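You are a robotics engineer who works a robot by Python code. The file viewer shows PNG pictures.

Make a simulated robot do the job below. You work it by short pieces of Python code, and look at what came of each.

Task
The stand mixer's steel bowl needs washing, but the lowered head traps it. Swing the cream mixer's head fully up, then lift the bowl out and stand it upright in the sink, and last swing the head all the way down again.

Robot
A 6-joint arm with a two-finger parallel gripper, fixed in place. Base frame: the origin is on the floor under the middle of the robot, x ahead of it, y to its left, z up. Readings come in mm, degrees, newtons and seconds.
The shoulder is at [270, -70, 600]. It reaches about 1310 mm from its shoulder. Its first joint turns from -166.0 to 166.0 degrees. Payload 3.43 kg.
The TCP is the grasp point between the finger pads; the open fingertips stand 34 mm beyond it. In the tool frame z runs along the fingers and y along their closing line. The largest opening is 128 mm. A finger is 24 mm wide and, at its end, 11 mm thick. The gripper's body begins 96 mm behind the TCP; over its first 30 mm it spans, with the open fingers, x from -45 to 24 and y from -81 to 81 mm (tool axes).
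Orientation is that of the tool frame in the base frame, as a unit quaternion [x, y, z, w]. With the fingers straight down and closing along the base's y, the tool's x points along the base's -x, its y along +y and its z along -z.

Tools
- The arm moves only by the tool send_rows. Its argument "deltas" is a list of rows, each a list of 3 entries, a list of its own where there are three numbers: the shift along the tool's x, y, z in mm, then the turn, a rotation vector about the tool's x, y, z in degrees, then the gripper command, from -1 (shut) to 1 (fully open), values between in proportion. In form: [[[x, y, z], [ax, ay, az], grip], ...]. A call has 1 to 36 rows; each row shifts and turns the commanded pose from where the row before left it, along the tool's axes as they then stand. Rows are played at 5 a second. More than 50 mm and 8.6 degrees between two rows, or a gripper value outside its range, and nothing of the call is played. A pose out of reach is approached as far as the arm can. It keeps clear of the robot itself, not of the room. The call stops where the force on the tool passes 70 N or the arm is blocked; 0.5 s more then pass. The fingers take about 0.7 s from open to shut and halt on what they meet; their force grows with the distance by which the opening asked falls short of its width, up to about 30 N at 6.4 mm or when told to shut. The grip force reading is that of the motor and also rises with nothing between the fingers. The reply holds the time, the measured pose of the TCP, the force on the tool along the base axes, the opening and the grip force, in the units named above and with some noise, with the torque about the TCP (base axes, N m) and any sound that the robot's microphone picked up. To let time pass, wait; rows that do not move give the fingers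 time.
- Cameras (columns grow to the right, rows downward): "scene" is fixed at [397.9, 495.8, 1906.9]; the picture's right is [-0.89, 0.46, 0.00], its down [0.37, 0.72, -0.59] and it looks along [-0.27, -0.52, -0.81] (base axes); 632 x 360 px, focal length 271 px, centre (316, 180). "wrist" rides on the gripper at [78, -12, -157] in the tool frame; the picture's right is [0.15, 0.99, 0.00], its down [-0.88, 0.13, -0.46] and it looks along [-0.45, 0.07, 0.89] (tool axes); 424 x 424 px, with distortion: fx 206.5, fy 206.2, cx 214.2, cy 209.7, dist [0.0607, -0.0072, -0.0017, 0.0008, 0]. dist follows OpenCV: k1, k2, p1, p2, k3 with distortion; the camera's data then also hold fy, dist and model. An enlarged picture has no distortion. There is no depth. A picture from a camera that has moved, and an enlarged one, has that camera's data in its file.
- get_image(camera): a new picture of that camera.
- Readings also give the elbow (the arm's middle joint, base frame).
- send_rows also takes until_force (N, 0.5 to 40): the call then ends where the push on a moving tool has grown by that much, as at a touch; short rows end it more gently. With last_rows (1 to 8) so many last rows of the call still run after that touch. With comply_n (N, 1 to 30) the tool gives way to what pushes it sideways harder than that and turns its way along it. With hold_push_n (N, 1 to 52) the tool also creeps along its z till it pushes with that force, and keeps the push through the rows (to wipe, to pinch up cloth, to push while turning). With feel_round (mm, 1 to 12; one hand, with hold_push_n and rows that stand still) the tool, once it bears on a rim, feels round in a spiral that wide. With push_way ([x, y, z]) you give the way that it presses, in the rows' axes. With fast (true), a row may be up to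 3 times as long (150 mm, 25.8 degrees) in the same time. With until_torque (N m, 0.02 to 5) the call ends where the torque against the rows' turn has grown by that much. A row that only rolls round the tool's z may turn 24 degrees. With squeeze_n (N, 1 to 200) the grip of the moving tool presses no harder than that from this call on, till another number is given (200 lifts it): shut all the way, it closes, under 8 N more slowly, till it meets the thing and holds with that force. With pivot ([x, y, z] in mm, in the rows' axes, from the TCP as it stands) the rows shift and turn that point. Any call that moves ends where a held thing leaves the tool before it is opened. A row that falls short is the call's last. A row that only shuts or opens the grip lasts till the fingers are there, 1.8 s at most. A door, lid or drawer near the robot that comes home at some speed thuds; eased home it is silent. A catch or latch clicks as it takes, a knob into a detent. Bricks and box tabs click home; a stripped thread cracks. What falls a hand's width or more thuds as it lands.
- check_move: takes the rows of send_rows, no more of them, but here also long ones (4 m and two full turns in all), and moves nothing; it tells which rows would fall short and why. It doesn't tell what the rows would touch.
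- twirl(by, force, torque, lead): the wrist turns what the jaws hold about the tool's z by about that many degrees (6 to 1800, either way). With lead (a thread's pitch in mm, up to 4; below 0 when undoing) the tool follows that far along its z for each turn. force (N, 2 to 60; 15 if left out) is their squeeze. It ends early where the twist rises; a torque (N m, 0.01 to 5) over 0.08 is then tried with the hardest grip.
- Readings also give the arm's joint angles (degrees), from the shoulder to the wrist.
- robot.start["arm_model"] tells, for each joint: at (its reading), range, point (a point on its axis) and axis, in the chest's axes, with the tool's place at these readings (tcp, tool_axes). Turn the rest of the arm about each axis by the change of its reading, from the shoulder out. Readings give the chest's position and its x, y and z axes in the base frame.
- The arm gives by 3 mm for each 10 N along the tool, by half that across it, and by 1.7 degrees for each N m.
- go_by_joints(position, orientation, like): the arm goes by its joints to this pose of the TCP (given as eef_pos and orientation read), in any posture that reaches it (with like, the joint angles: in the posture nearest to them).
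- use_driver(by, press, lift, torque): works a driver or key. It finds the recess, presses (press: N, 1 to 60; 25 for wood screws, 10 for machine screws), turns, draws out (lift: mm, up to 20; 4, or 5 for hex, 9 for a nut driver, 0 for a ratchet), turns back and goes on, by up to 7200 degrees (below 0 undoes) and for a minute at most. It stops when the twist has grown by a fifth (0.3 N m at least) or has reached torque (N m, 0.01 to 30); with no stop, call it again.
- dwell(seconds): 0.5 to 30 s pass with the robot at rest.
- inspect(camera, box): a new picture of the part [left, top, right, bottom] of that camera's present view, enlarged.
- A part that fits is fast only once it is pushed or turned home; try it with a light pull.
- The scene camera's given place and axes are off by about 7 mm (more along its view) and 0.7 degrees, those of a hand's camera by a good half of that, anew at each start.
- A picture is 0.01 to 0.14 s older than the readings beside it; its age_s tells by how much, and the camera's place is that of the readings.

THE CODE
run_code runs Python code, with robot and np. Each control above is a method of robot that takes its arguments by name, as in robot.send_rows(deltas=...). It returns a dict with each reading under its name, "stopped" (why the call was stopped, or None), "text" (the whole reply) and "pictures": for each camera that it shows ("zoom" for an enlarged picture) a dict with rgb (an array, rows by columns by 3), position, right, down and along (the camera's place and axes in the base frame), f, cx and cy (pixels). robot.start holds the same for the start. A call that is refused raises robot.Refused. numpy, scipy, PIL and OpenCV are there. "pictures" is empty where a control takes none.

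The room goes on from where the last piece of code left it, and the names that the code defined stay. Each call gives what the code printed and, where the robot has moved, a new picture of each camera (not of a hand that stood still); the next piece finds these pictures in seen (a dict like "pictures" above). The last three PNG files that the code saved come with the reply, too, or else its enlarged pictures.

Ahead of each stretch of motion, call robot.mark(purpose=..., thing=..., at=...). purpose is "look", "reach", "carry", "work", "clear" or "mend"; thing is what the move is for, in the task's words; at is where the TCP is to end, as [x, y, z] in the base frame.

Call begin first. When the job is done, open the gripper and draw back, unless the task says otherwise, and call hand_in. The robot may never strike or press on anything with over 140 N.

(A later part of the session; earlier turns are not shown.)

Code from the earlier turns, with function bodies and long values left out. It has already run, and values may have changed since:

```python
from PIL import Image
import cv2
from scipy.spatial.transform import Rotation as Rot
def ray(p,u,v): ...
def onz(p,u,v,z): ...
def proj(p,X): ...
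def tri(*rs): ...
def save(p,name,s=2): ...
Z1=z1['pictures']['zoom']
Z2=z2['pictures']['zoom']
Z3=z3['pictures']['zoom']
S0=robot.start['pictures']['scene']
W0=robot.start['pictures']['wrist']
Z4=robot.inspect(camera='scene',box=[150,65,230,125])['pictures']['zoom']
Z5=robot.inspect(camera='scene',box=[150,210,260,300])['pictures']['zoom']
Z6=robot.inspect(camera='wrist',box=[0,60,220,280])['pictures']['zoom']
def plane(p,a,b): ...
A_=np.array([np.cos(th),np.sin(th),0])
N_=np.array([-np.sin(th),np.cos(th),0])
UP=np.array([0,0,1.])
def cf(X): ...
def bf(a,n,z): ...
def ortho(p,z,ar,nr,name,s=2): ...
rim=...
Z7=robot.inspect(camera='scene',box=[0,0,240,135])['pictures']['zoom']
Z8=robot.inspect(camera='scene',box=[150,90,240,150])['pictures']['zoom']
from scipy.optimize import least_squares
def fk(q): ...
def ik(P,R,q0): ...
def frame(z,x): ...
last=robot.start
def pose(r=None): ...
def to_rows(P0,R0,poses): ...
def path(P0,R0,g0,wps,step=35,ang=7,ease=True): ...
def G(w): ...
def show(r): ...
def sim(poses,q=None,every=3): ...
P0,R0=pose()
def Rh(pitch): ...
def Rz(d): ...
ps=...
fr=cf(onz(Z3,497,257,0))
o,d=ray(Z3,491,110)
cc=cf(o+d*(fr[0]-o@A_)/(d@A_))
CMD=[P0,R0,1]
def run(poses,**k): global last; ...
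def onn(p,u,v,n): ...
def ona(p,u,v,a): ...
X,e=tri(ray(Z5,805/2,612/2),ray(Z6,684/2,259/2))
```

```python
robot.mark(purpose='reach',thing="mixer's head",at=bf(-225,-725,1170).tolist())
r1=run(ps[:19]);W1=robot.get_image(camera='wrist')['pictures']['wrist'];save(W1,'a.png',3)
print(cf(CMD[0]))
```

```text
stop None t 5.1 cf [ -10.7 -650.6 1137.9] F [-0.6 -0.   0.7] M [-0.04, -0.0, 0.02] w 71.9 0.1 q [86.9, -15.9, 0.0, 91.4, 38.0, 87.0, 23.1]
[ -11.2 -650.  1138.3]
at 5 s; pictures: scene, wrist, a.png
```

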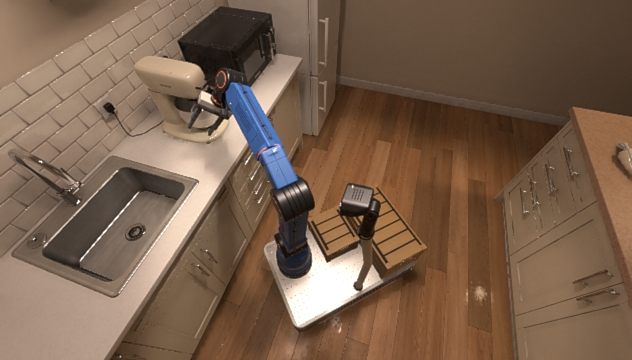

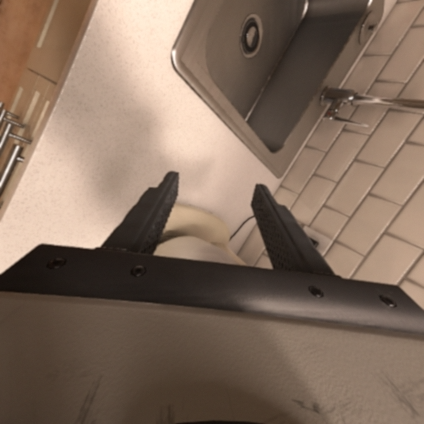

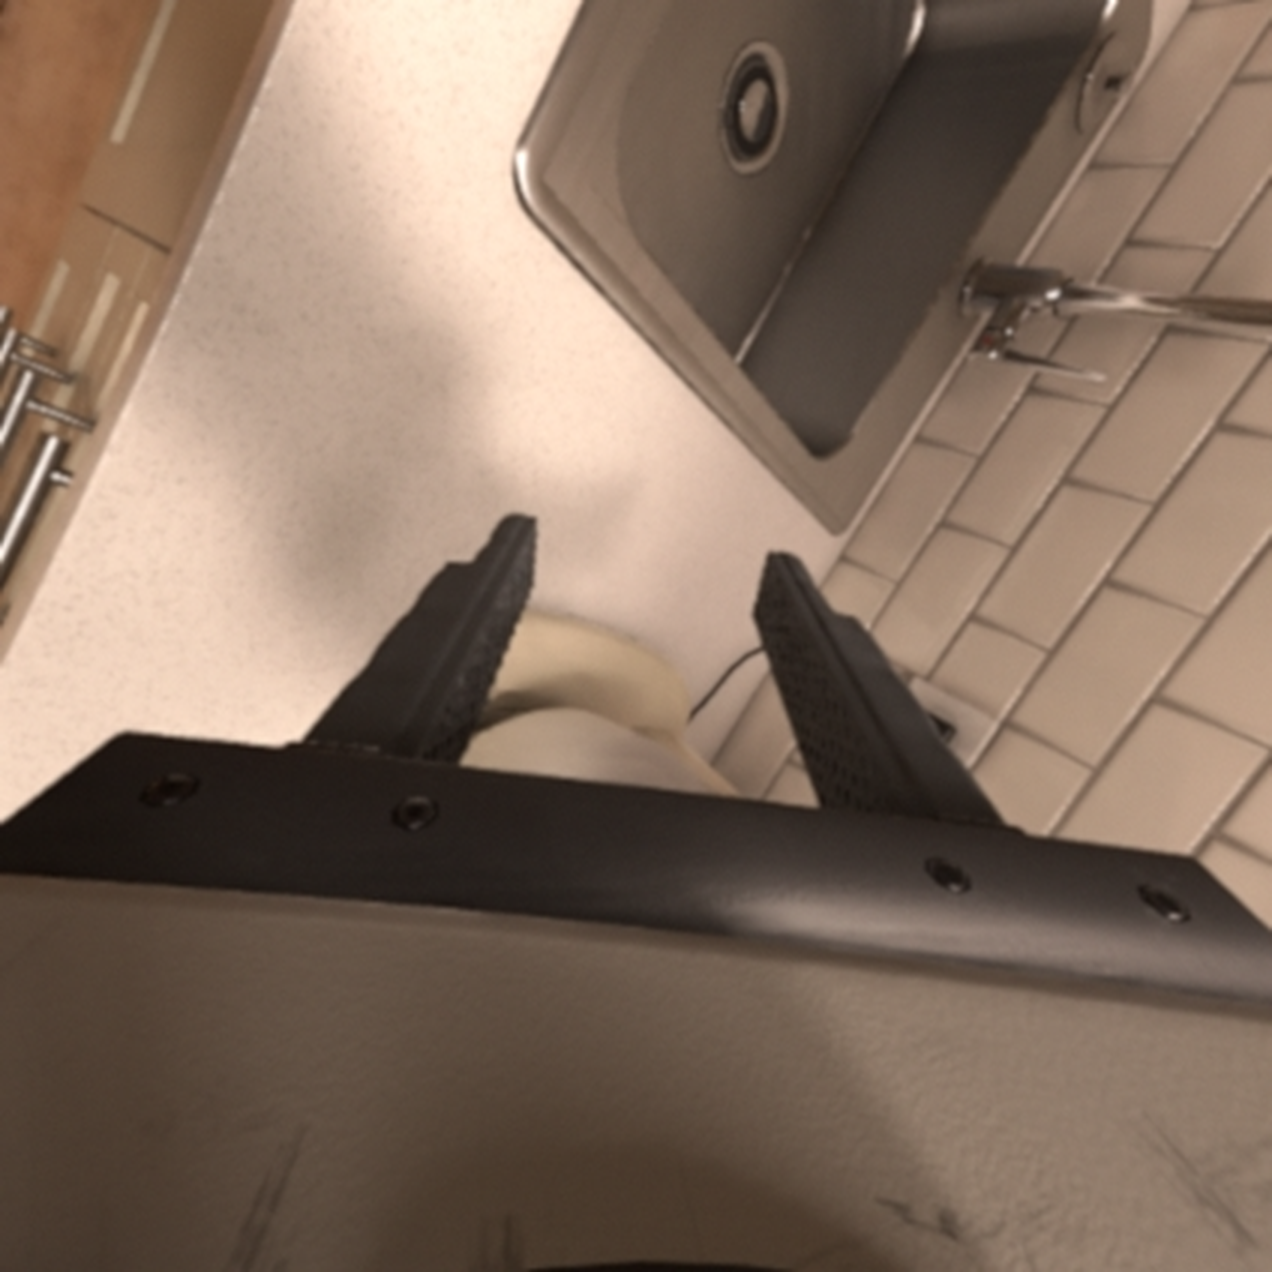

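```python
Z9=robot.inspect(camera='scene',box=[0,130,220,310])['pictures']['zoom'];save(Z9,'a.png')
Z10=robot.inspect(camera='scene',box=[165,85,245,145])['pictures']['zoom']
def px(u,v,s): return (u+.5)/s-.5,(v+.5)/s-.5
for nm,a,b in [('drain',(271,205),(755,107)),('corner f',(398,101),(513,180)),('corner b',(222,51),(838,536))]:
    X,e=tri(ray(Z2,*a),ray(W1,*px(*b,3)));print(nm,cf(X),e)
for z in (860,880,900):
    print([cf(onz(W1,*px(*b,3),z)) for b in [(295,0),(160,335),(5,660)]],cf(onz(Z6,170,250,z)))
def overlay(p,pts,name,s=2):
    im=np.array(Image.fromarray(p['rgb']).resize((p['rgb'].shape[1]*s,p['rgb'].shape[0]*s),Image.LANCZOS))
    for X in pts:
        u,v=(proj(p,X)+.5)*s-.5
        if abs(u)<5000 and abs(v)<5000: cv2.circle(im,(int(round(u)),int(round(v))),2,(0,255,0),-1)
    Image.fromarray(im).save(name)
P,R=pose()
overlay(Z10,[P+R@np.array([x,y,34]) for x in (-12,12) for y in (-36,36,-47,47)],'b.png')
```

```text
drain [ 382.8 -891.8  757.7] [7.9, 7.9]
corner f [ 121.7 -656.5  924.1] [8.0, 8.0]
corner b [  127.3 -1126.9   928.9] [2.3, 2.3]
[array([ 129.5, -584.7,  860. ]), array([ -21.5, -587.8,  860. ]), array([-195.9, -588.8,  860. ])] [ 376.6 -607.9  860. ]
[array([ 123., -581.,  880.]), array([ -20.1, -583.9,  880. ]), array([-185.5, -584.9,  880. ])] [ 377.4 -593.1  880. ]
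[array([ 116.6, -577.3,  900. ]), array([ -18.7, -580. ,  900. ]), array([-175., -581.,  900.])] [ 378.2 -578.4  900. ]
at 5 s; pictures: a.png, b.png
```

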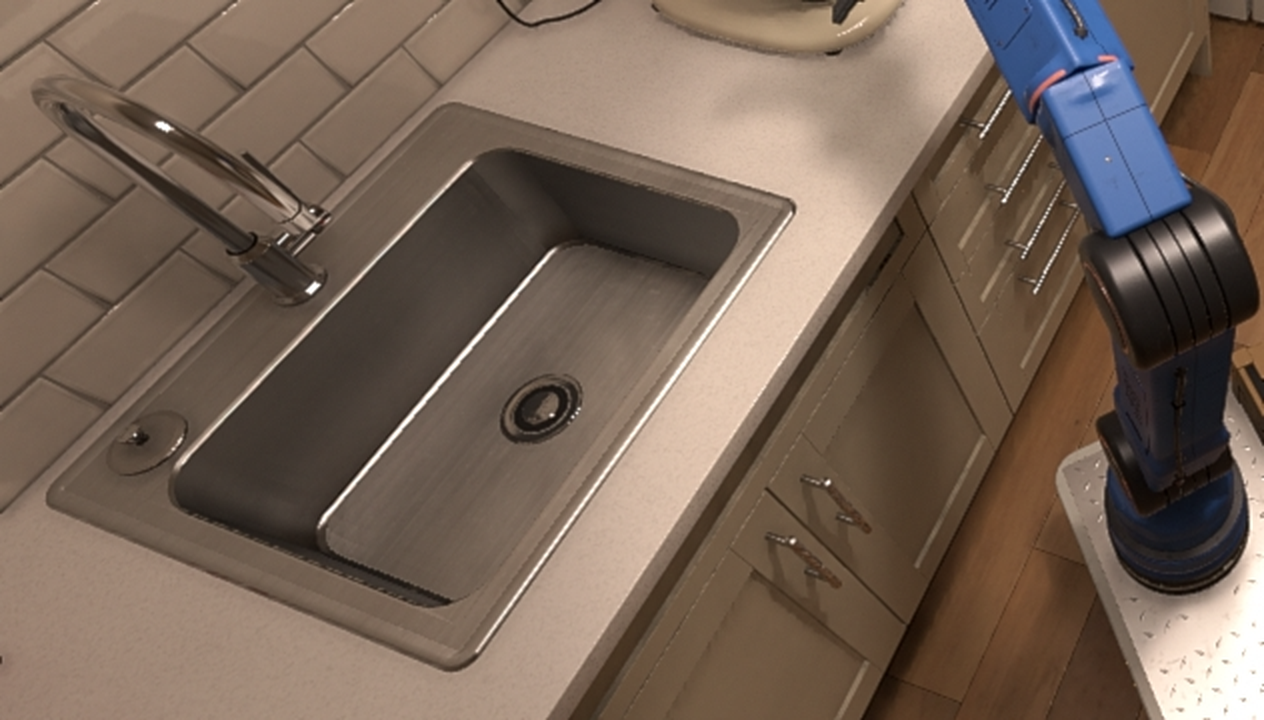

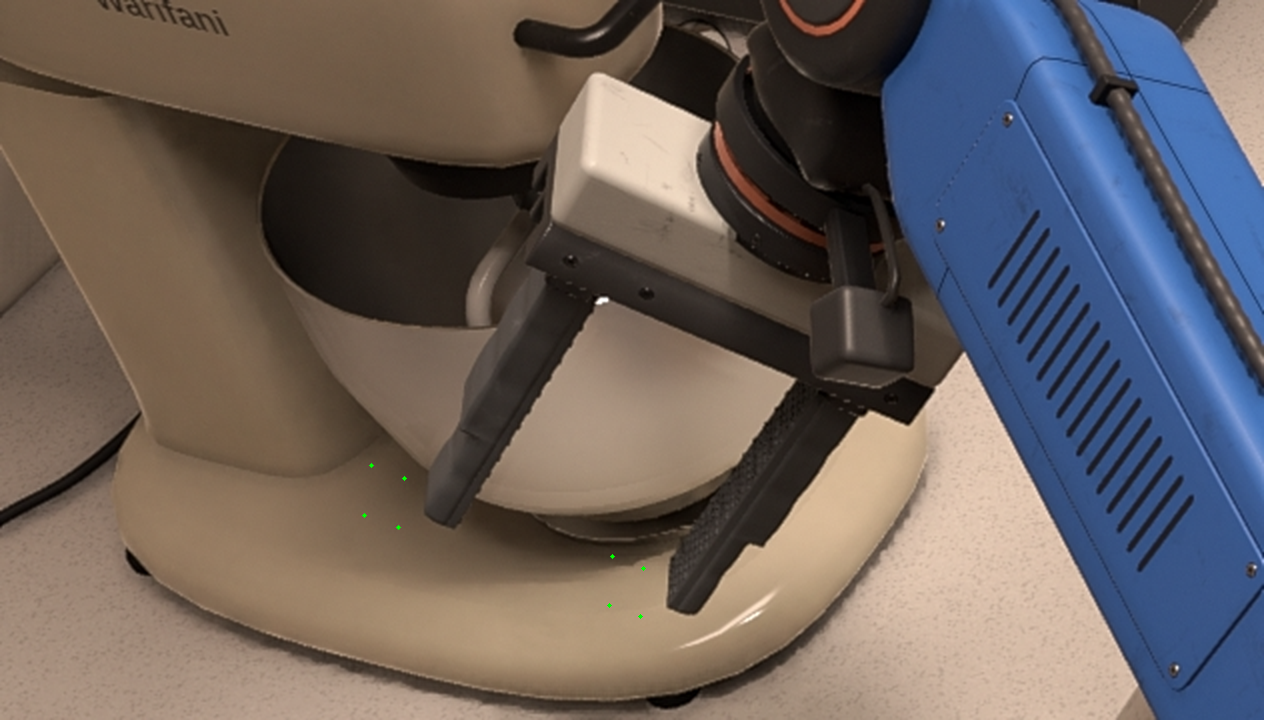

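```python
PZ1=pose(r1);PZ0=pose(robot.start)
def tag(p,kind,ps=None): p['kind']=kind;p['pose']=ps;return p
for p in (S0,Z1,Z2,Z3,Z4,Z5,Z7,Z8,Z9,Z10): tag(p,'s')
tag(W0,'w',PZ0);tag(Z6,'w',PZ0);tag(W1,'w',PZ1)
CAL=np.zeros(12)
def C(p,c=None):
    c=CAL if c is None else c;q=dict(p)
    if p['kind']=='s': t=c[:3];r=c[3:6]
    else: t=p['pose'][1]@c[6:9];r=p['pose'][1]@c[9:12]
    R=Rot.from_rotvec(r,degrees=True).as_matrix();q['position']=p['position']+t
    for k in ('right','down','along'): q[k]=R@p[k]
    return q
def T(ps,*x): return ps[0]+ps[1]@np.array(x,float)
known=[(Z10,px(457,527,2),T(PZ1,12,36,34)),(Z10,px(668,605,2),T(PZ1,12,-36,34)),
 (Z5,px(560,563,2),T(PZ0,-12,75,34)),(Z5,px(606,541,2),T(PZ0,12,75,34)),(Z5,px(543,286,2),T(PZ0,12,-64,34)),
 (W1,px(537,517,3),T(PZ1,12,-36,34)),(W1,px(768,553,3),T(PZ1,12,36,34)),(Z6,px(556,408,2),T(PZ0,12,-64,34)),(W0,(285,187),T(PZ0,12,64,34))]
shared=[[(Z9,px(541,408,2)),(W1,px(755,107,3))],[(Z9,px(796,203,2)),(W1,px(513,180,3))],[(Z9,px(447,102,2)),(W1,px(838,536,3))],
 [(Z5,px(642,324,2)),(Z6,px(529,268,2))],[(Z5,px(573,440,2)),(Z6,px(640,398,2))],[(Z5,px(525,337,2)),(Z6,px(500,408,2))],[(Z5,px(805,612,2)),(Z6,px(684,259,2))]]
def calib():
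    global CAL
    def f(c):
        r=list(c/np.array([5,5,6,.6,.6,.6,3,3,3,.35,.35,.35]))
        for p,uv,X in known:
            o,d=ray(C(p,c),*uv);r+=list(np.cross(X-o,d)/1.2)
        for s in shared:
            rs=[ray(C(p,c),*uv) for p,uv in s];X,_=tri(*rs)
            for o,d in rs: r+=list(np.cross(X-o,d)/1.2)
        return np.array(r)
    s=least_squares(f,CAL,diff_step=None,x_scale=1.0,jac='3-point');CAL=s.x;print(np.round(CAL,2).tolist(),s.cost)
calib()
for s in shared:
    X,e=tri(*[ray(C(p),*uv) for p,uv in s]);print(cf(X),e)
for p,uv,X in known:
    o,d=ray(C(p),*uv);print(np.cross(X-o,d))
ortho(C(Z1),920,(-450,50),(-1150,-650),'a.png')
for z in (1150,1180,1200):
    print(z,[cf(onz(C(Z4),u/2,v/2,z)) for u,v in [(705,274),(810,168),(775,283),(868,180)]])
```

```text
[3.76, 1.68, 5.82, -0.11, -0.31, 0.55, -4.2, -0.63, 3.35, 0.03, -0.17, -0.06] 8.519253250828507
[ 392.2 -916.9  741.6] [0.1, 0.1]
[ 124.9 -674.1  910.9] [0.1, 0.1]
[  129.5 -1171.5   908.1] [0.0, 0.0]
[ 350.5 -576.3  691.3] [0.8, 0.8]
[ 423.7 -574.   694.9] [0.3, 0.3]
[ 387.6 -616.   727.5] [0.2, 0.2]
[ 387.5 -615.4  148.8] [0.3, 0.3]
[-0.  -0.2  0.2]
[ 0.7  0.5 -0.6]
[ 0.   2.1 -0.9]
[-0.4 -0.5  0.1]
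[ 0.1 -0.8  0.5]
[-0.1  0.8 -0.6]
[-1.2 -0.4 -1.1]
[-0.2  0.7 -0.2]
[0.6 0.9 0.6]
1150 [array([-207. , -808.3, 1150. ]), array([-280.1, -808.1, 1150. ]), array([-210.7, -779.4, 1150. ]), array([-280.4, -781.7, 1150. ])]
1180 [array([-173.9, -773.6, 1180. ]), array([-244.1, -773.4, 1180. ]), array([-177.4, -745.8, 1180. ]), array([-244.4, -748.1, 1180. ])]
1200 [array([-151.8, -750.5, 1200. ]), array([-220.1, -750.3, 1200. ]), array([-155.3, -723.5, 1200. ]), array([-220.4, -725.7, 1200. ])]
at 5 s; pictures: a.png
```

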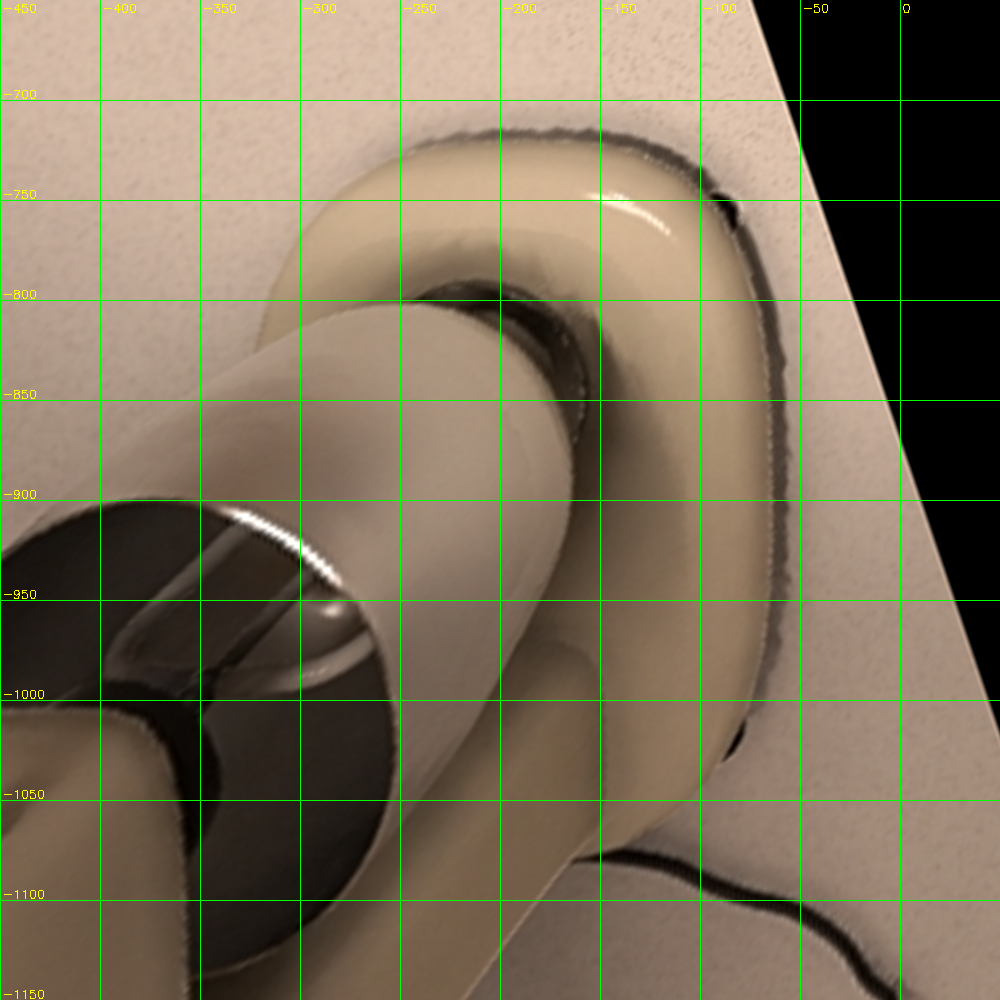

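```python
ps=path(*CMD,[(bf(-75,-651,1156),Rz(17)@Rh(37),G(62)),(bf(-194,-655,1185),Rh(-5),G(48))])
r2=run(ps);PZ2=pose()
W2=tag(robot.get_image(camera='wrist')['pictures']['wrist'],'w',PZ2);save(W2,'a.png',3)
Z11=tag(robot.inspect(camera='scene',box=[170,60,250,120])['pictures']['zoom'],'s');save(Z11,'b.png')
W2z=tag(robot.inspect(camera='wrist',box=[140,90,300,250])['pictures']['zoom'],'w',PZ2);save(W2z,'c.png',2)
```

```text
stop None t 7.7 cf [-195.8 -654.  1186.8] F [-0.6 -0.   0.2] M [-0.01, -0.0, 0.04] w 48.8 0.0 q [109.7, -15.8, 0.0, 110.8, 97.9, 65.0, -7.9]
at 8 s; pictures: scene, wrist, a.png, b.png, c.png
```

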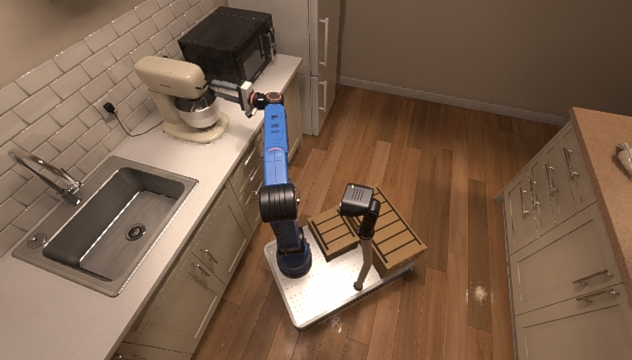

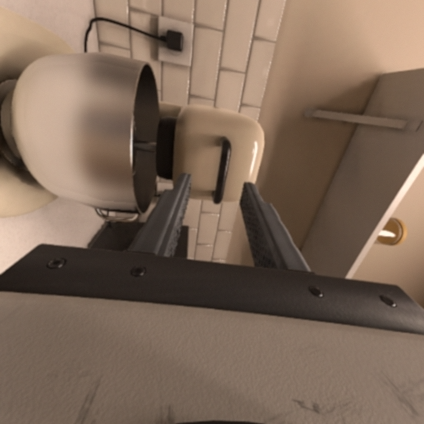

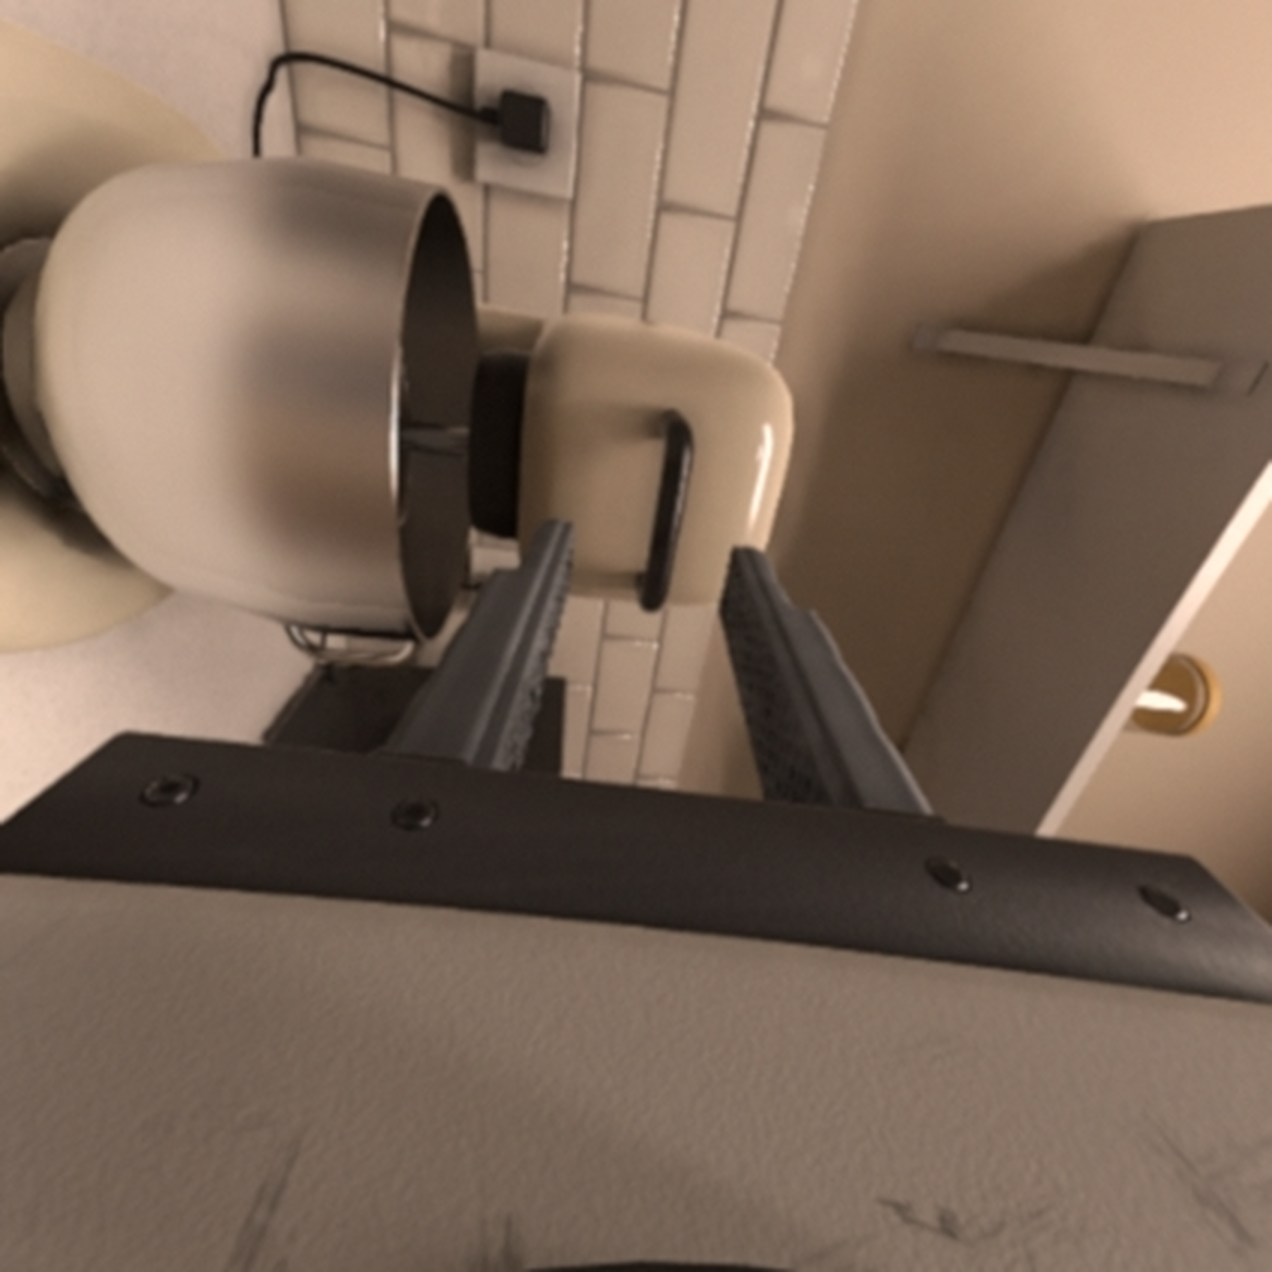

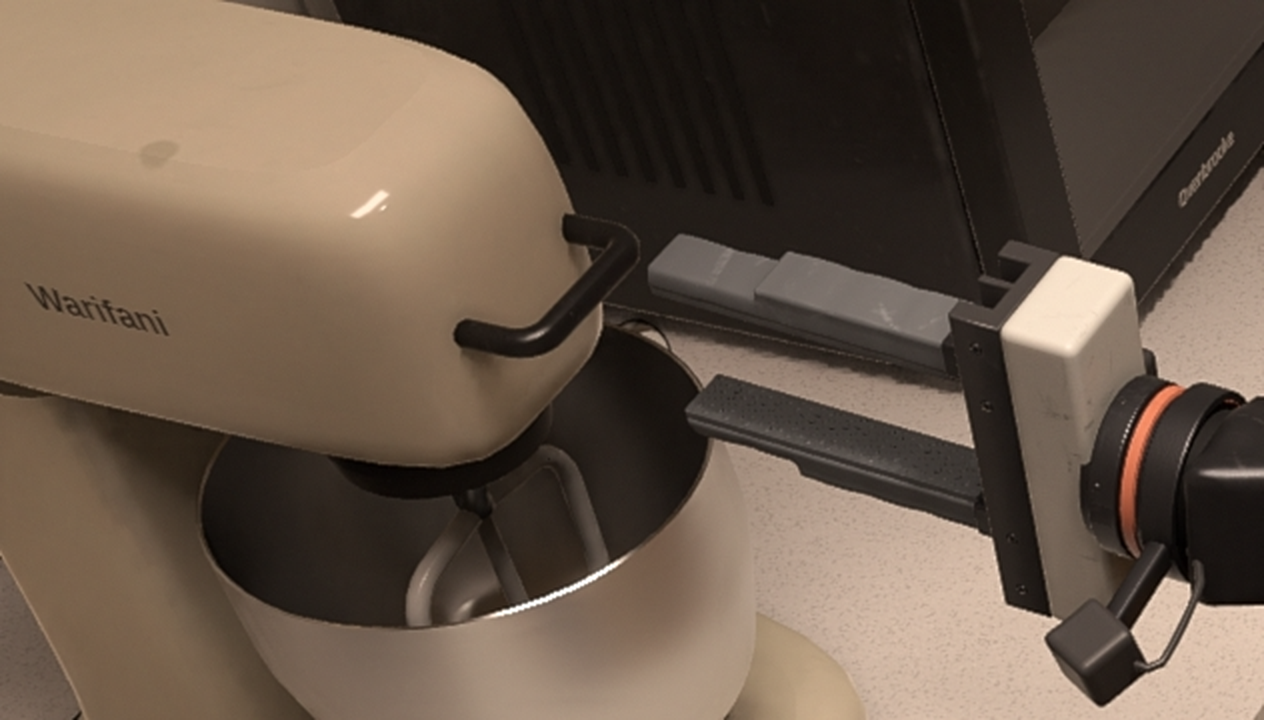

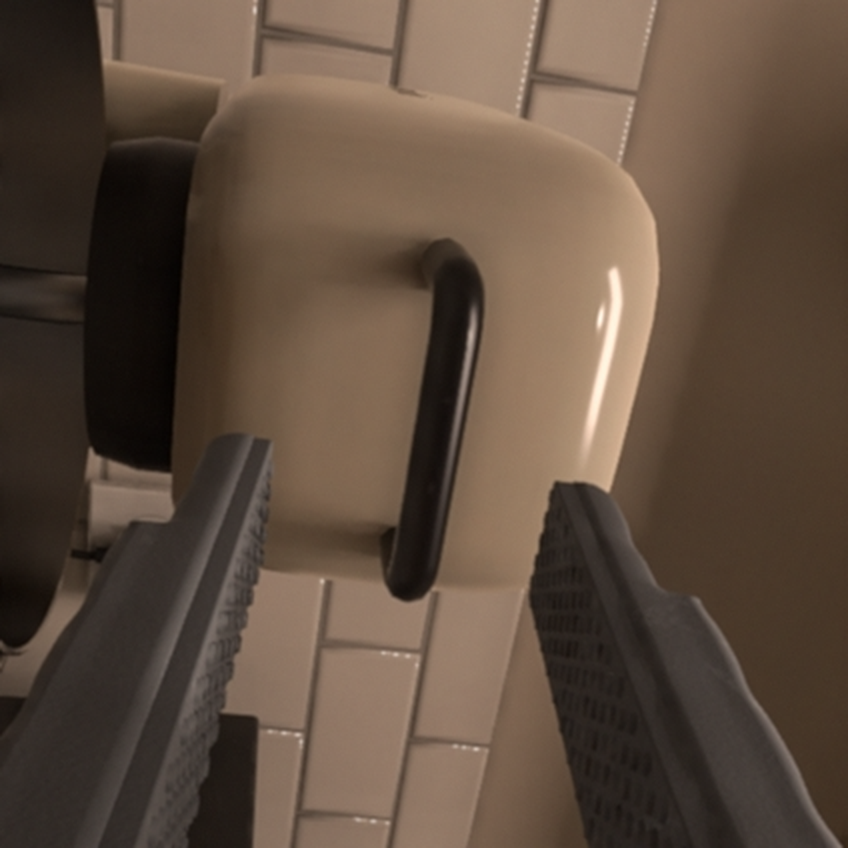

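```python
known+=[(Z11,px(686,410,2),T(PZ2,11,-24.4,34)),(Z11,px(718,375,2),T(PZ2,-11,-24.4,34)),(Z11,px(649,287,2),T(PZ2,11,24.4,34)),
 (W2z,px(272,441,2),T(PZ2,11,-24.4,34)),(W2z,px(554,482,2),T(PZ2,11,24.4,34))]
shared+=[[(Z11,px(463,333,2)),(W2z,px(444,264,2))],[(Z11,px(570,227,2)),(W2z,px(402,545,2))],
 [(Z7,px(443,208,2)),(W2,px(828,126,3))],[(Z7,px(585,120,2)),(W2,px(781,324,3))],[(Z7,px(492,550,2)),(W2,px(581,72,3))],[(Z7,px(565,496,2)),(W2,px(572,199,3))]]
calib()
for s in shared:
    X,e=tri(*[ray(C(p),*uv) for p,uv in s]);print(cf(X),e)
n1,c1=plane(C(W2z),px(457,320,2),px(419,540,2))
for uv in [(548,332),(585,287),(617,251),(510,342)]:
    o,d=ray(C(Z11),*px(*uv,2));print('bar',cf(o+d*(c1-n1@o)/(n1@d)))
rimw=[(440,192),(415,240),(402,330),(395,450),(400,570),(425,638),(465,240),(476,320),(455,600)]
obs=[(Z4,px(u,v,2)) for u,v in rim]+[(W2,px(u,v,3)) for u,v in rimw]
tt=np.linspace(0,2*np.pi,1440)
def circ(x): return np.array([bf(x[0]+x[3]*np.cos(t),x[1]+x[3]*np.sin(t),x[2]) for t in tt])
rs=[ray(C(p),*uv) for p,uv in obs]
s=least_squares(lambda x:[np.linalg.norm(np.cross(c-o,d),axis=1).min() for c in [circ(x)] for o,d in rs],[-195,-825,1095,99]);print('rim',s.x,s.fun);RIM=s.x
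print('shelf',onn(C(W2),*px(1145,222,3),-1195));zs=onn(C(W2),*px(1145,222,3),-1195)[2];print(cf(onz(C(W2),*px(1150,650,3),zs)))
for nm,uv,a in [('col top rear',(131,292),-150),('col top front',(300,337),-145),('head bottom',(500,385),-145)]: print(nm,ona(C(Z4),*px(*uv,2),a))
print(cf(onz(C(Z8),*px(275,380,2),945)),cf(onz(C(Z8),*px(425,416,2),945)))
def orthoA(p,a,nr,zr,name,s=2):
    nn,zz=np.meshgrid(np.arange(nr[0],nr[1],1/s),np.arange(zr[1],zr[0],-1/s))
    X=a*A_+nn[...,None]*N_+zz[...,None]*UP-p['position']
    c=X@np.array([p['right'],p['down'],p['along']]).T
    u=p['cx']+p['f']*c[...,0]/c[...,2];v=p['cy']+p['f']*c[...,1]/c[...,2]
    im=cv2.remap(p['rgb'],u.astype('f4'),v.astype('f4'),cv2.INTER_CUBIC).copy()
    for a in range(int(np.ceil(nr[0]/50)*50),nr[1],50):
        x=int((a-nr[0])*s);cv2.line(im,(x,0),(x,im.shape[0]),(0,255,0),1);cv2.putText(im,str(a),(x+2,12),0,.4,(255,255,0))
    for n in range(int(np.ceil(zr[0]/50)*50),zr[1],50):
        y=int((zr[1]-n)*s);cv2.line(im,(0,y),(im.shape[1],y),(0,255,0),1);cv2.putText(im,str(n),(2,y-2),0,.4,(255,255,0))
    Image.fromarray(im).save(name)
orthoA(C(Z1),-145,(-1150,-650),(880,1350),'a.png')
```

```text
[-12.31, 3.96, -14.67, -0.92, -0.9, 1.3, 3.03, 8.39, 3.32, 0.37, -2.64, 6.17] 2378.699027395515
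[ 387.6 -958.5  722.6] [12.4, 12.4]
[ 127.7 -680.8  914.9] [2.8, 2.8]
[   92.3 -1284.6   839.9] [7.3, 7.3]
[ 352.3 -566.4  719.4] [3.5, 3.5]
[ 420.7 -582.1  692.1] [0.1, 0.1]
[ 378.9 -636.7  699.1] [2.7, 2.7]
[ 389.  -632.1  159.1] [5.5, 5.5]
[-161.  -762.9 1197.5] [6.7, 6.7]
[-233.8 -766.7 1192.5] [5.9, 5.9]
[  -37.6 -1115.4  1375.3] [29.5, 29.5]
[ -178.8 -1132.8  1370.1] [36.3, 36.3]
[   27.9 -1194.9  1153.4] [13.4, 13.4]
[  -55.6 -1202.8  1145.3] [11.6, 11.6]
bar [-156.7 -725.5 1201.6]
bar [-187.  -730.9 1199.3]
bar [-212.5 -734.7 1197.2]
bar [-144.6 -732.3 1204.1]
rim [-184.7 -826.  1102.7   99.2] [ 0.4  0.2  0.2  0.2  0.2  0.8  0.7  0.3  2.1  3.3  2.9  0.6  0.3  6.6
  3.6  1.4  8.  11.5  3.2  0.3  8.1]
shelf [  -66.9 -1195.   1696. ]
[-412.2 -980.3 1696. ]
col top rear [ -150.  -1060.2  1125.1]
col top front [-145.  -973.  1127.1]
head bottom [-145.  -879.4 1126.3]
[ -129.  -1047.7   945. ] [-130.6 -969.8  945. ]
at 8 s; pictures: a.png
```

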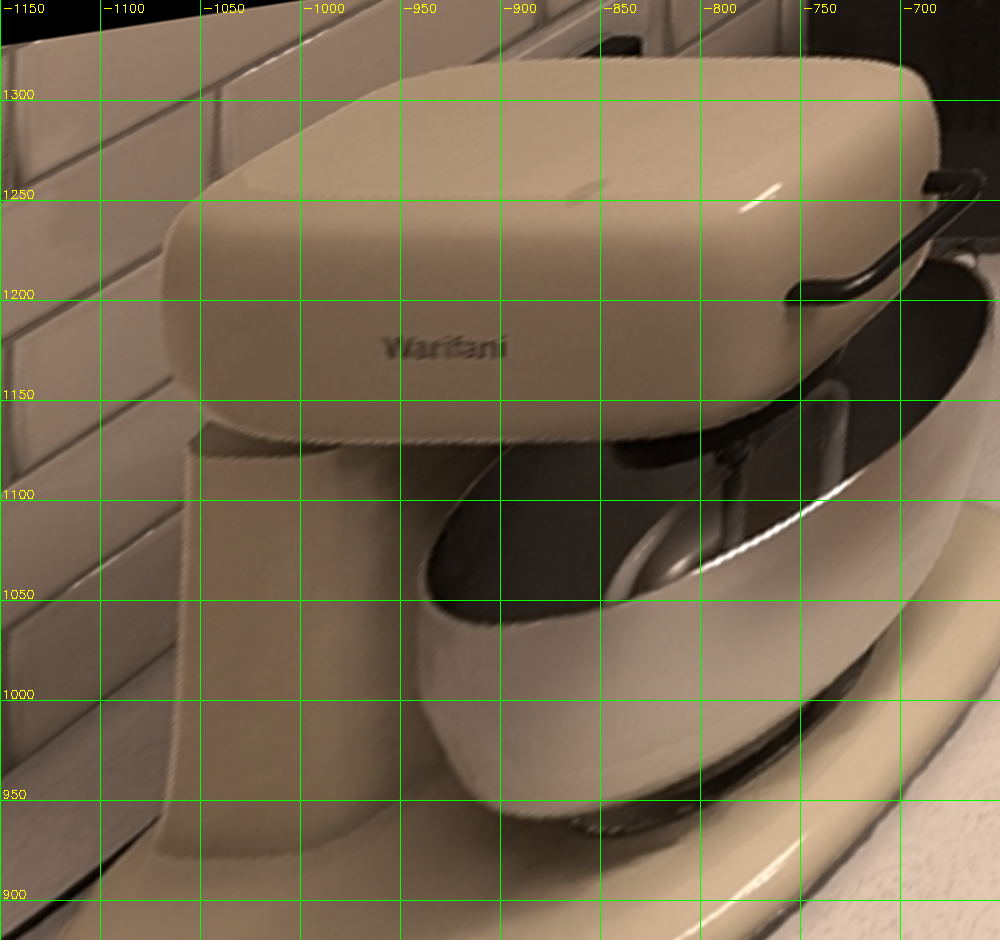

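```python
del shared[9:11]
CAL=np.zeros(12);calib()
for s in shared:
    X,e=tri(*[ray(C(p),*uv) for p,uv in s]);print(cf(X),e)
n1,c1=plane(C(W2z),px(457,320,2),px(419,540,2))
for uv in [(548,332),(585,287),(617,251),(510,342)]:
    o,d=ray(C(Z11),*px(*uv,2));print('bar',cf(o+d*(c1-n1@o)/(n1@d)))
rs=[ray(C(p),*uv) for p,uv in obs]
s=least_squares(lambda x:[np.linalg.norm(np.cross(c-o,d),axis=1).min() for c in [circ(x)] for o,d in rs],[-195,-825,1095,99]);print('rim',s.x,s.fun);RIM=s.x
for nm,uv,a in [('col top rear',(131,292),-155),('col top front',(300,337),-148),('head bottom',(500,385),-145)]: print(nm,ona(C(Z4),*px(*uv,2),a))
print(cf(onz(C(Z8),*px(275,380,2),945)),cf(onz(C(Z8),*px(425,416,2),945)))
print('feet',cf(onz(C(Z8),*px(262,503,2),905)),cf(onz(C(Z8),*px(793,634,2),905)))
orthoA(C(Z1),-148,(-1150,-650),(880,1350),'a.png')
```

```text
[4.23, 6.74, 7.73, -0.25, -0.32, 0.41, -4.58, -0.55, 2.64, -0.1, -0.14, 0.02] 23.35075646718168
[ 391.4 -916.2  744.9] [0.0, 0.0]
[ 124.3 -673.3  913.4] [0.3, 0.3]
[  128.5 -1169.4   912. ] [0.8, 0.8]
[ 351.3 -573.7  696.9] [0.5, 0.5]
[ 424.  -572.3  698.8] [0.3, 0.3]
[ 388.2 -613.1  733.2] [0.3, 0.3]
[ 388.4 -611.1  162.6] [0.6, 0.6]
[-159.5 -755.7 1198.3] [0.4, 0.4]
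[-227.2 -753.7 1199.2] [0.0, 0.0]
[   31.4 -1182.3  1144.8] [0.8, 0.8]
[  -50.2 -1183.1  1143.5] [0.8, 0.8]
bar [-169.  -726.2 1198.5]
bar [-196.7 -728.1 1198.8]
bar [-219.9 -728.9 1198.9]
bar [-157.9 -734.4 1199.9]
rim [-191.8 -820.9 1101.8   98.4] [0.3 0.7 0.6 0.4 0.1 0.6 0.7 0.9 0.1 0.1 0.1 0.3 2.  0.9 1.  0.4 0.5 0.7
 0.5 0.1 0.1]
col top rear [ -155.  -1048.1  1127.7]
col top front [-148.  -960.  1131.6]
head bottom [-145.  -864.5 1133.8]
[ -135.5 -1035.8   945. ] [-136.9 -958.8  945. ]
feet [  -98.2 -1036.3   905. ] [-103.4 -768.5  905. ]
at 8 s; pictures: a.png
```

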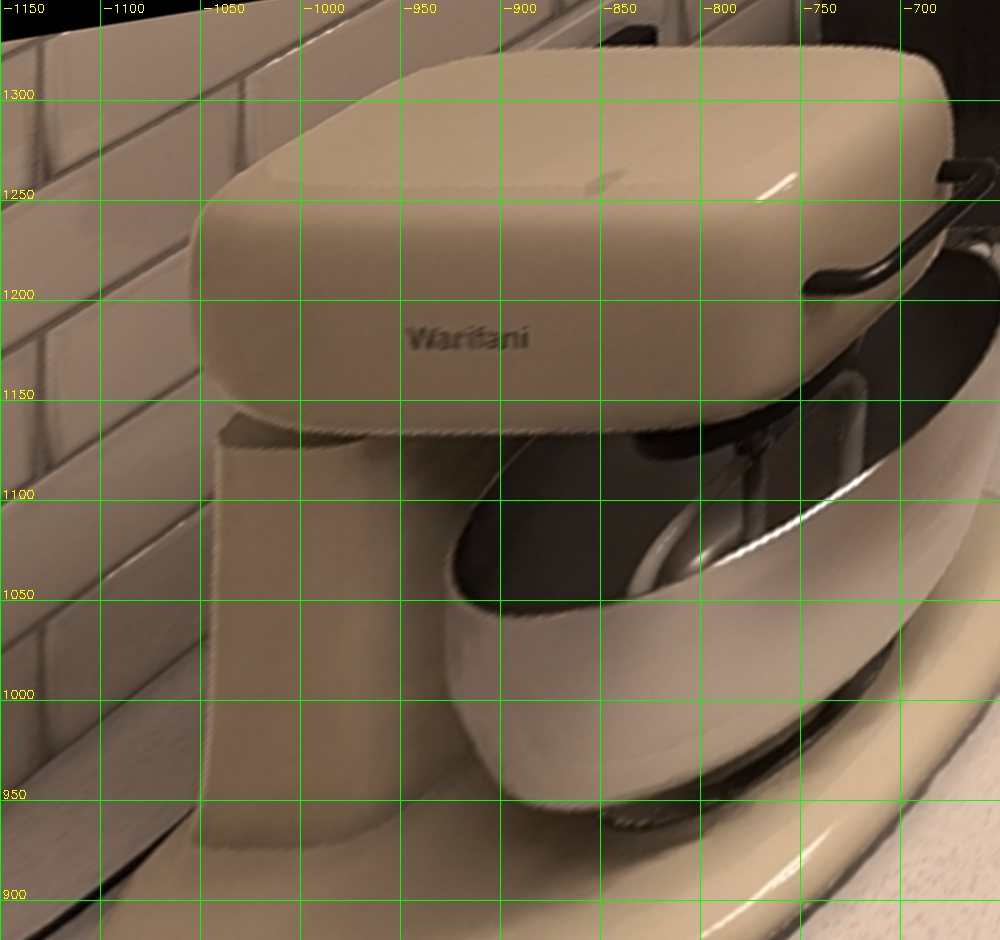

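```python
BAR=bf(-193,-728,1199);DB=21
tgt=BAR-Rh(-5)[:,2]*DB
robot.mark(purpose='reach',thing="mixer's head",at=tgt.tolist())
ps=path(*CMD,[(tgt,Rh(-5),G(40))],step=20)
r=run(ps+[(tgt,Rh(-5),-1)]*3);PZ3=pose()
print(cf(T(PZ3,0,0,DB)))
Z12=tag(robot.inspect(camera='scene',box=[150,65,230,125])['pictures']['zoom'],'s');save(Z12,'b.png')
W3z=tag(robot.inspect(camera='wrist',box=[140,90,300,250])['pictures']['zoom'],'w',PZ3);save(W3z,'c.png',2)
```

```text
stop None t 10.6 cf [-193.6 -707.8 1197.3] F [-0.1  0.1 -0.6] M [0.09, -0.07, 0.04] w 10.5 29.9 q [102.8, -13.4, 0.0, 107.4, 98.4, 58.0, -7.7]
   mean force: [0.42, 0.06, -0.09]
[-193.6 -728.7 1199.1]
at 11 s; pictures: scene, wrist, b.png, c.png
```

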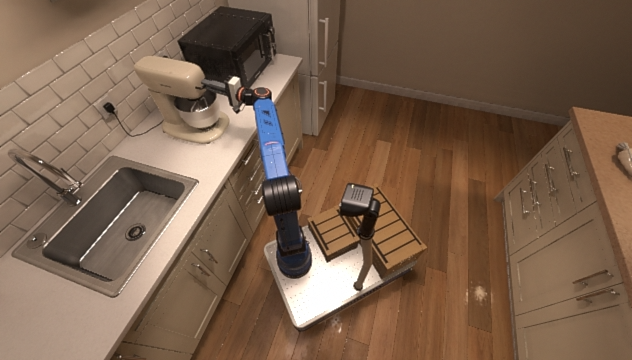

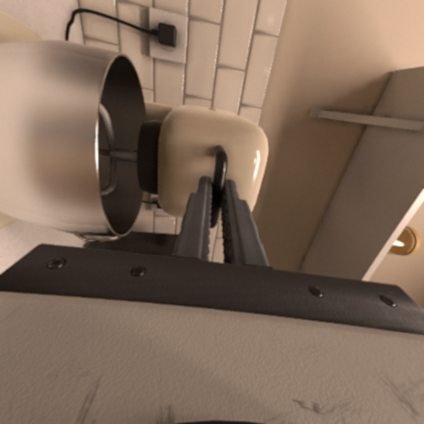

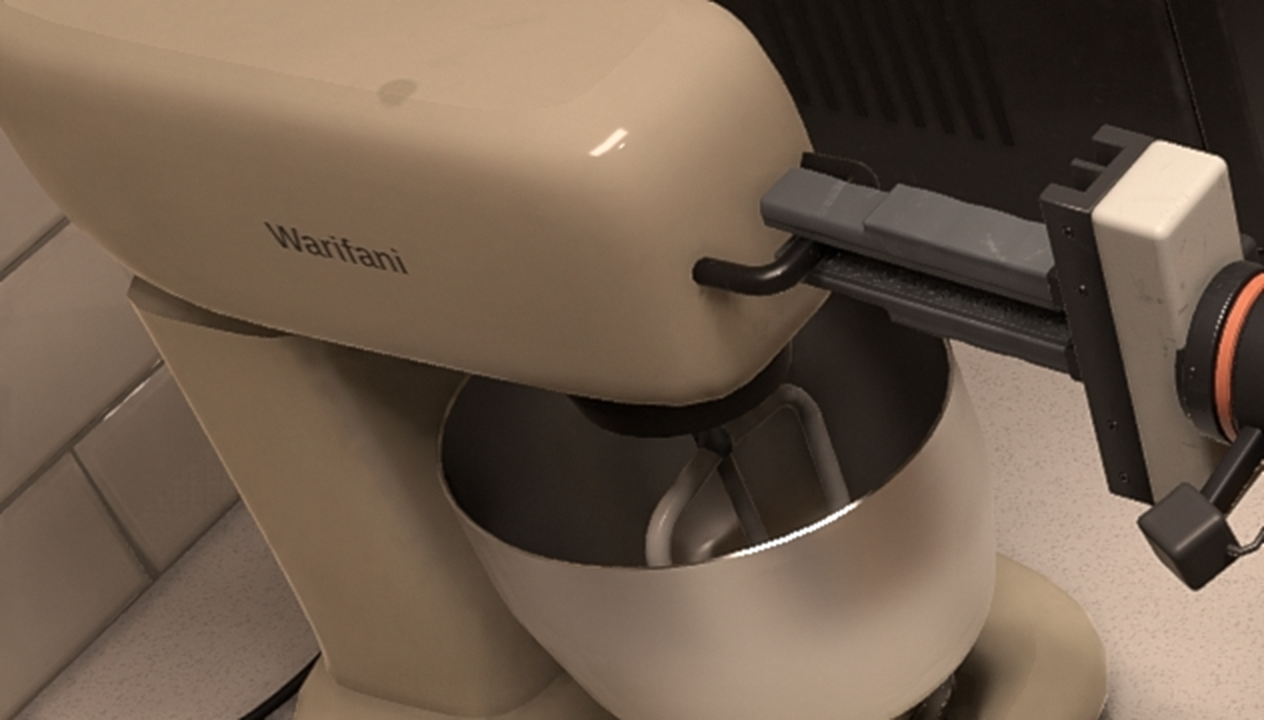

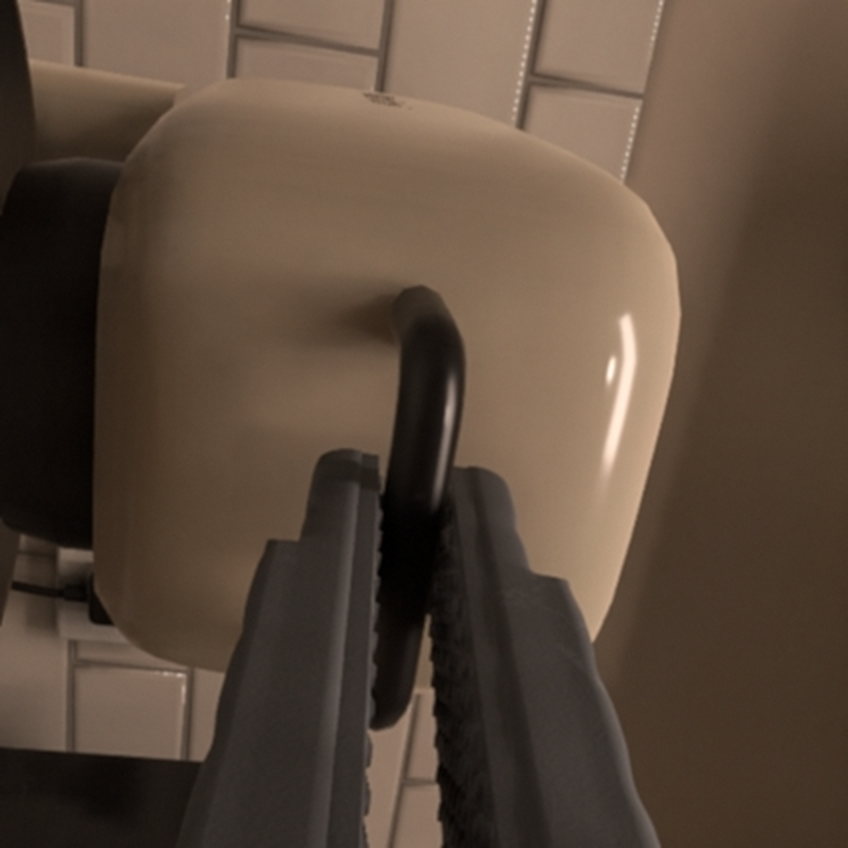

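```python
HG=np.array([-1020.,1148.]);B0=np.array([-728.,1199.])
def arcpt(d,H=None):
    H=HG if H is None else H;c,s=np.cos(np.radians(d)),np.sin(np.radians(d));v=B0-H
    return H+np.array([c*v[0]-s*v[1],s*v[0]+c*v[1]])
def pit(d): return -5+d*0.36
def arcpose(d,g=-1):
    n,z=arcpt(d);R=Rh(pit(d));return (bf(-193,n,z)-R[:,2]*DB,R,g)
sim([arcpose(d) for d in range(0,75,5)],every=2)
robot.mark(purpose='work',thing="mixer's head",at=arcpose(55)[0].tolist())
r=run([arcpose(d) for d in np.arange(1,13,1)],until_force=35);PZ4=pose()
print(cf(T(PZ4,0,0,DB)),arcpt(12))
Z13=tag(robot.inspect(camera='scene',box=[125,45,231,105])['pictures']['zoom'],'s');save(Z13,'b.png')
W4z=tag(robot.inspect(camera='wrist',box=[140,90,300,250])['pictures']['zoom'],'w',PZ4);save(W4z,'c.png',2)
Z14=tag(robot.inspect(camera='scene',box=[120,45,240,150])['pictures']['zoom'],'s');orthoA(C(Z14),-148,(-1150,-650),(880,1350),'a.png')
```

```text
0 [-193.  -707.1 1197.2] [102.5 -13.2   0.  107.7  98.8  57.7  -8.5] 0.0 elb [ 217.7 -190.6 1168.7] wr [-193.  -457.  1175.3]
2 [-193.  -720.3 1248.4] [101.1 -12.    0.   98.8  89.5  55.6   2.9] 0.0 elb [ 206.5 -195.6 1170.4] wr [-193.  -469.4 1242.3]
4 [-193.  -742.1 1296.6] [98.6 -9.4  0.  88.9 79.6 54.4 14.6] 0.0 elb [ 184.  -208.5 1173.2] wr [-193.  -491.3 1306.3]
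6 [-193.  -771.7 1340.3] [95.4 -5.5  0.  77.9 69.1 54.6 26.5] 0.0 elb [ 152.2 -231.6 1175.2] wr [-193.  -522.  1365.7]
8 [-193.  -808.4 1378.2] [91.8 -0.2  0.  65.3 58.7 56.6 38.2] 0.0 elb [ 113.2 -268.  1173.7] wr [-193.  -560.8 1419.2]
10 [-193.  -850.9 1409.2] [88.   7.   0.  50.2 48.7 61.2 49.6] 0.0 elb [  67.5 -322.1 1163.9] wr [-193.  -606.3 1465.7]
12 [-193.  -898.  1432.4] [84.3 18.2  0.  27.4 39.6 70.5 61.6] 0.0 elb [   5.7 -410.6 1130.8] wr [-193.  -657.5 1504.1]
13 [-193.  -922.9 1440.8] [82.5 26.9  0.   9.8 35.7 77.3 68.5] 9.3 elb [ -35.5 -476.7 1091.3] wr [-189.1 -680.3 1509.3]
14 [-193.  -948.3 1447.1] [80.8 27.6  0.   9.8 33.7 75.5 69. ] 27.1 elb [ -31.6 -487.  1087.6] wr [-181.9 -699.3 1502.4]
stop None t 13.6 cf [-192.9 -724.4 1257.9] F [ 5.  1. -6.] M [0.23, -0.07, 0.04] w 10.5 29.7 q [101.0, -11.6, 0.0, 96.4, 86.7, 55.9, 6.6]
[-192.9 -745.4 1257.9] [-745.  1258.6]
at 14 s; pictures: scene, wrist, b.png, c.png, a.png
```

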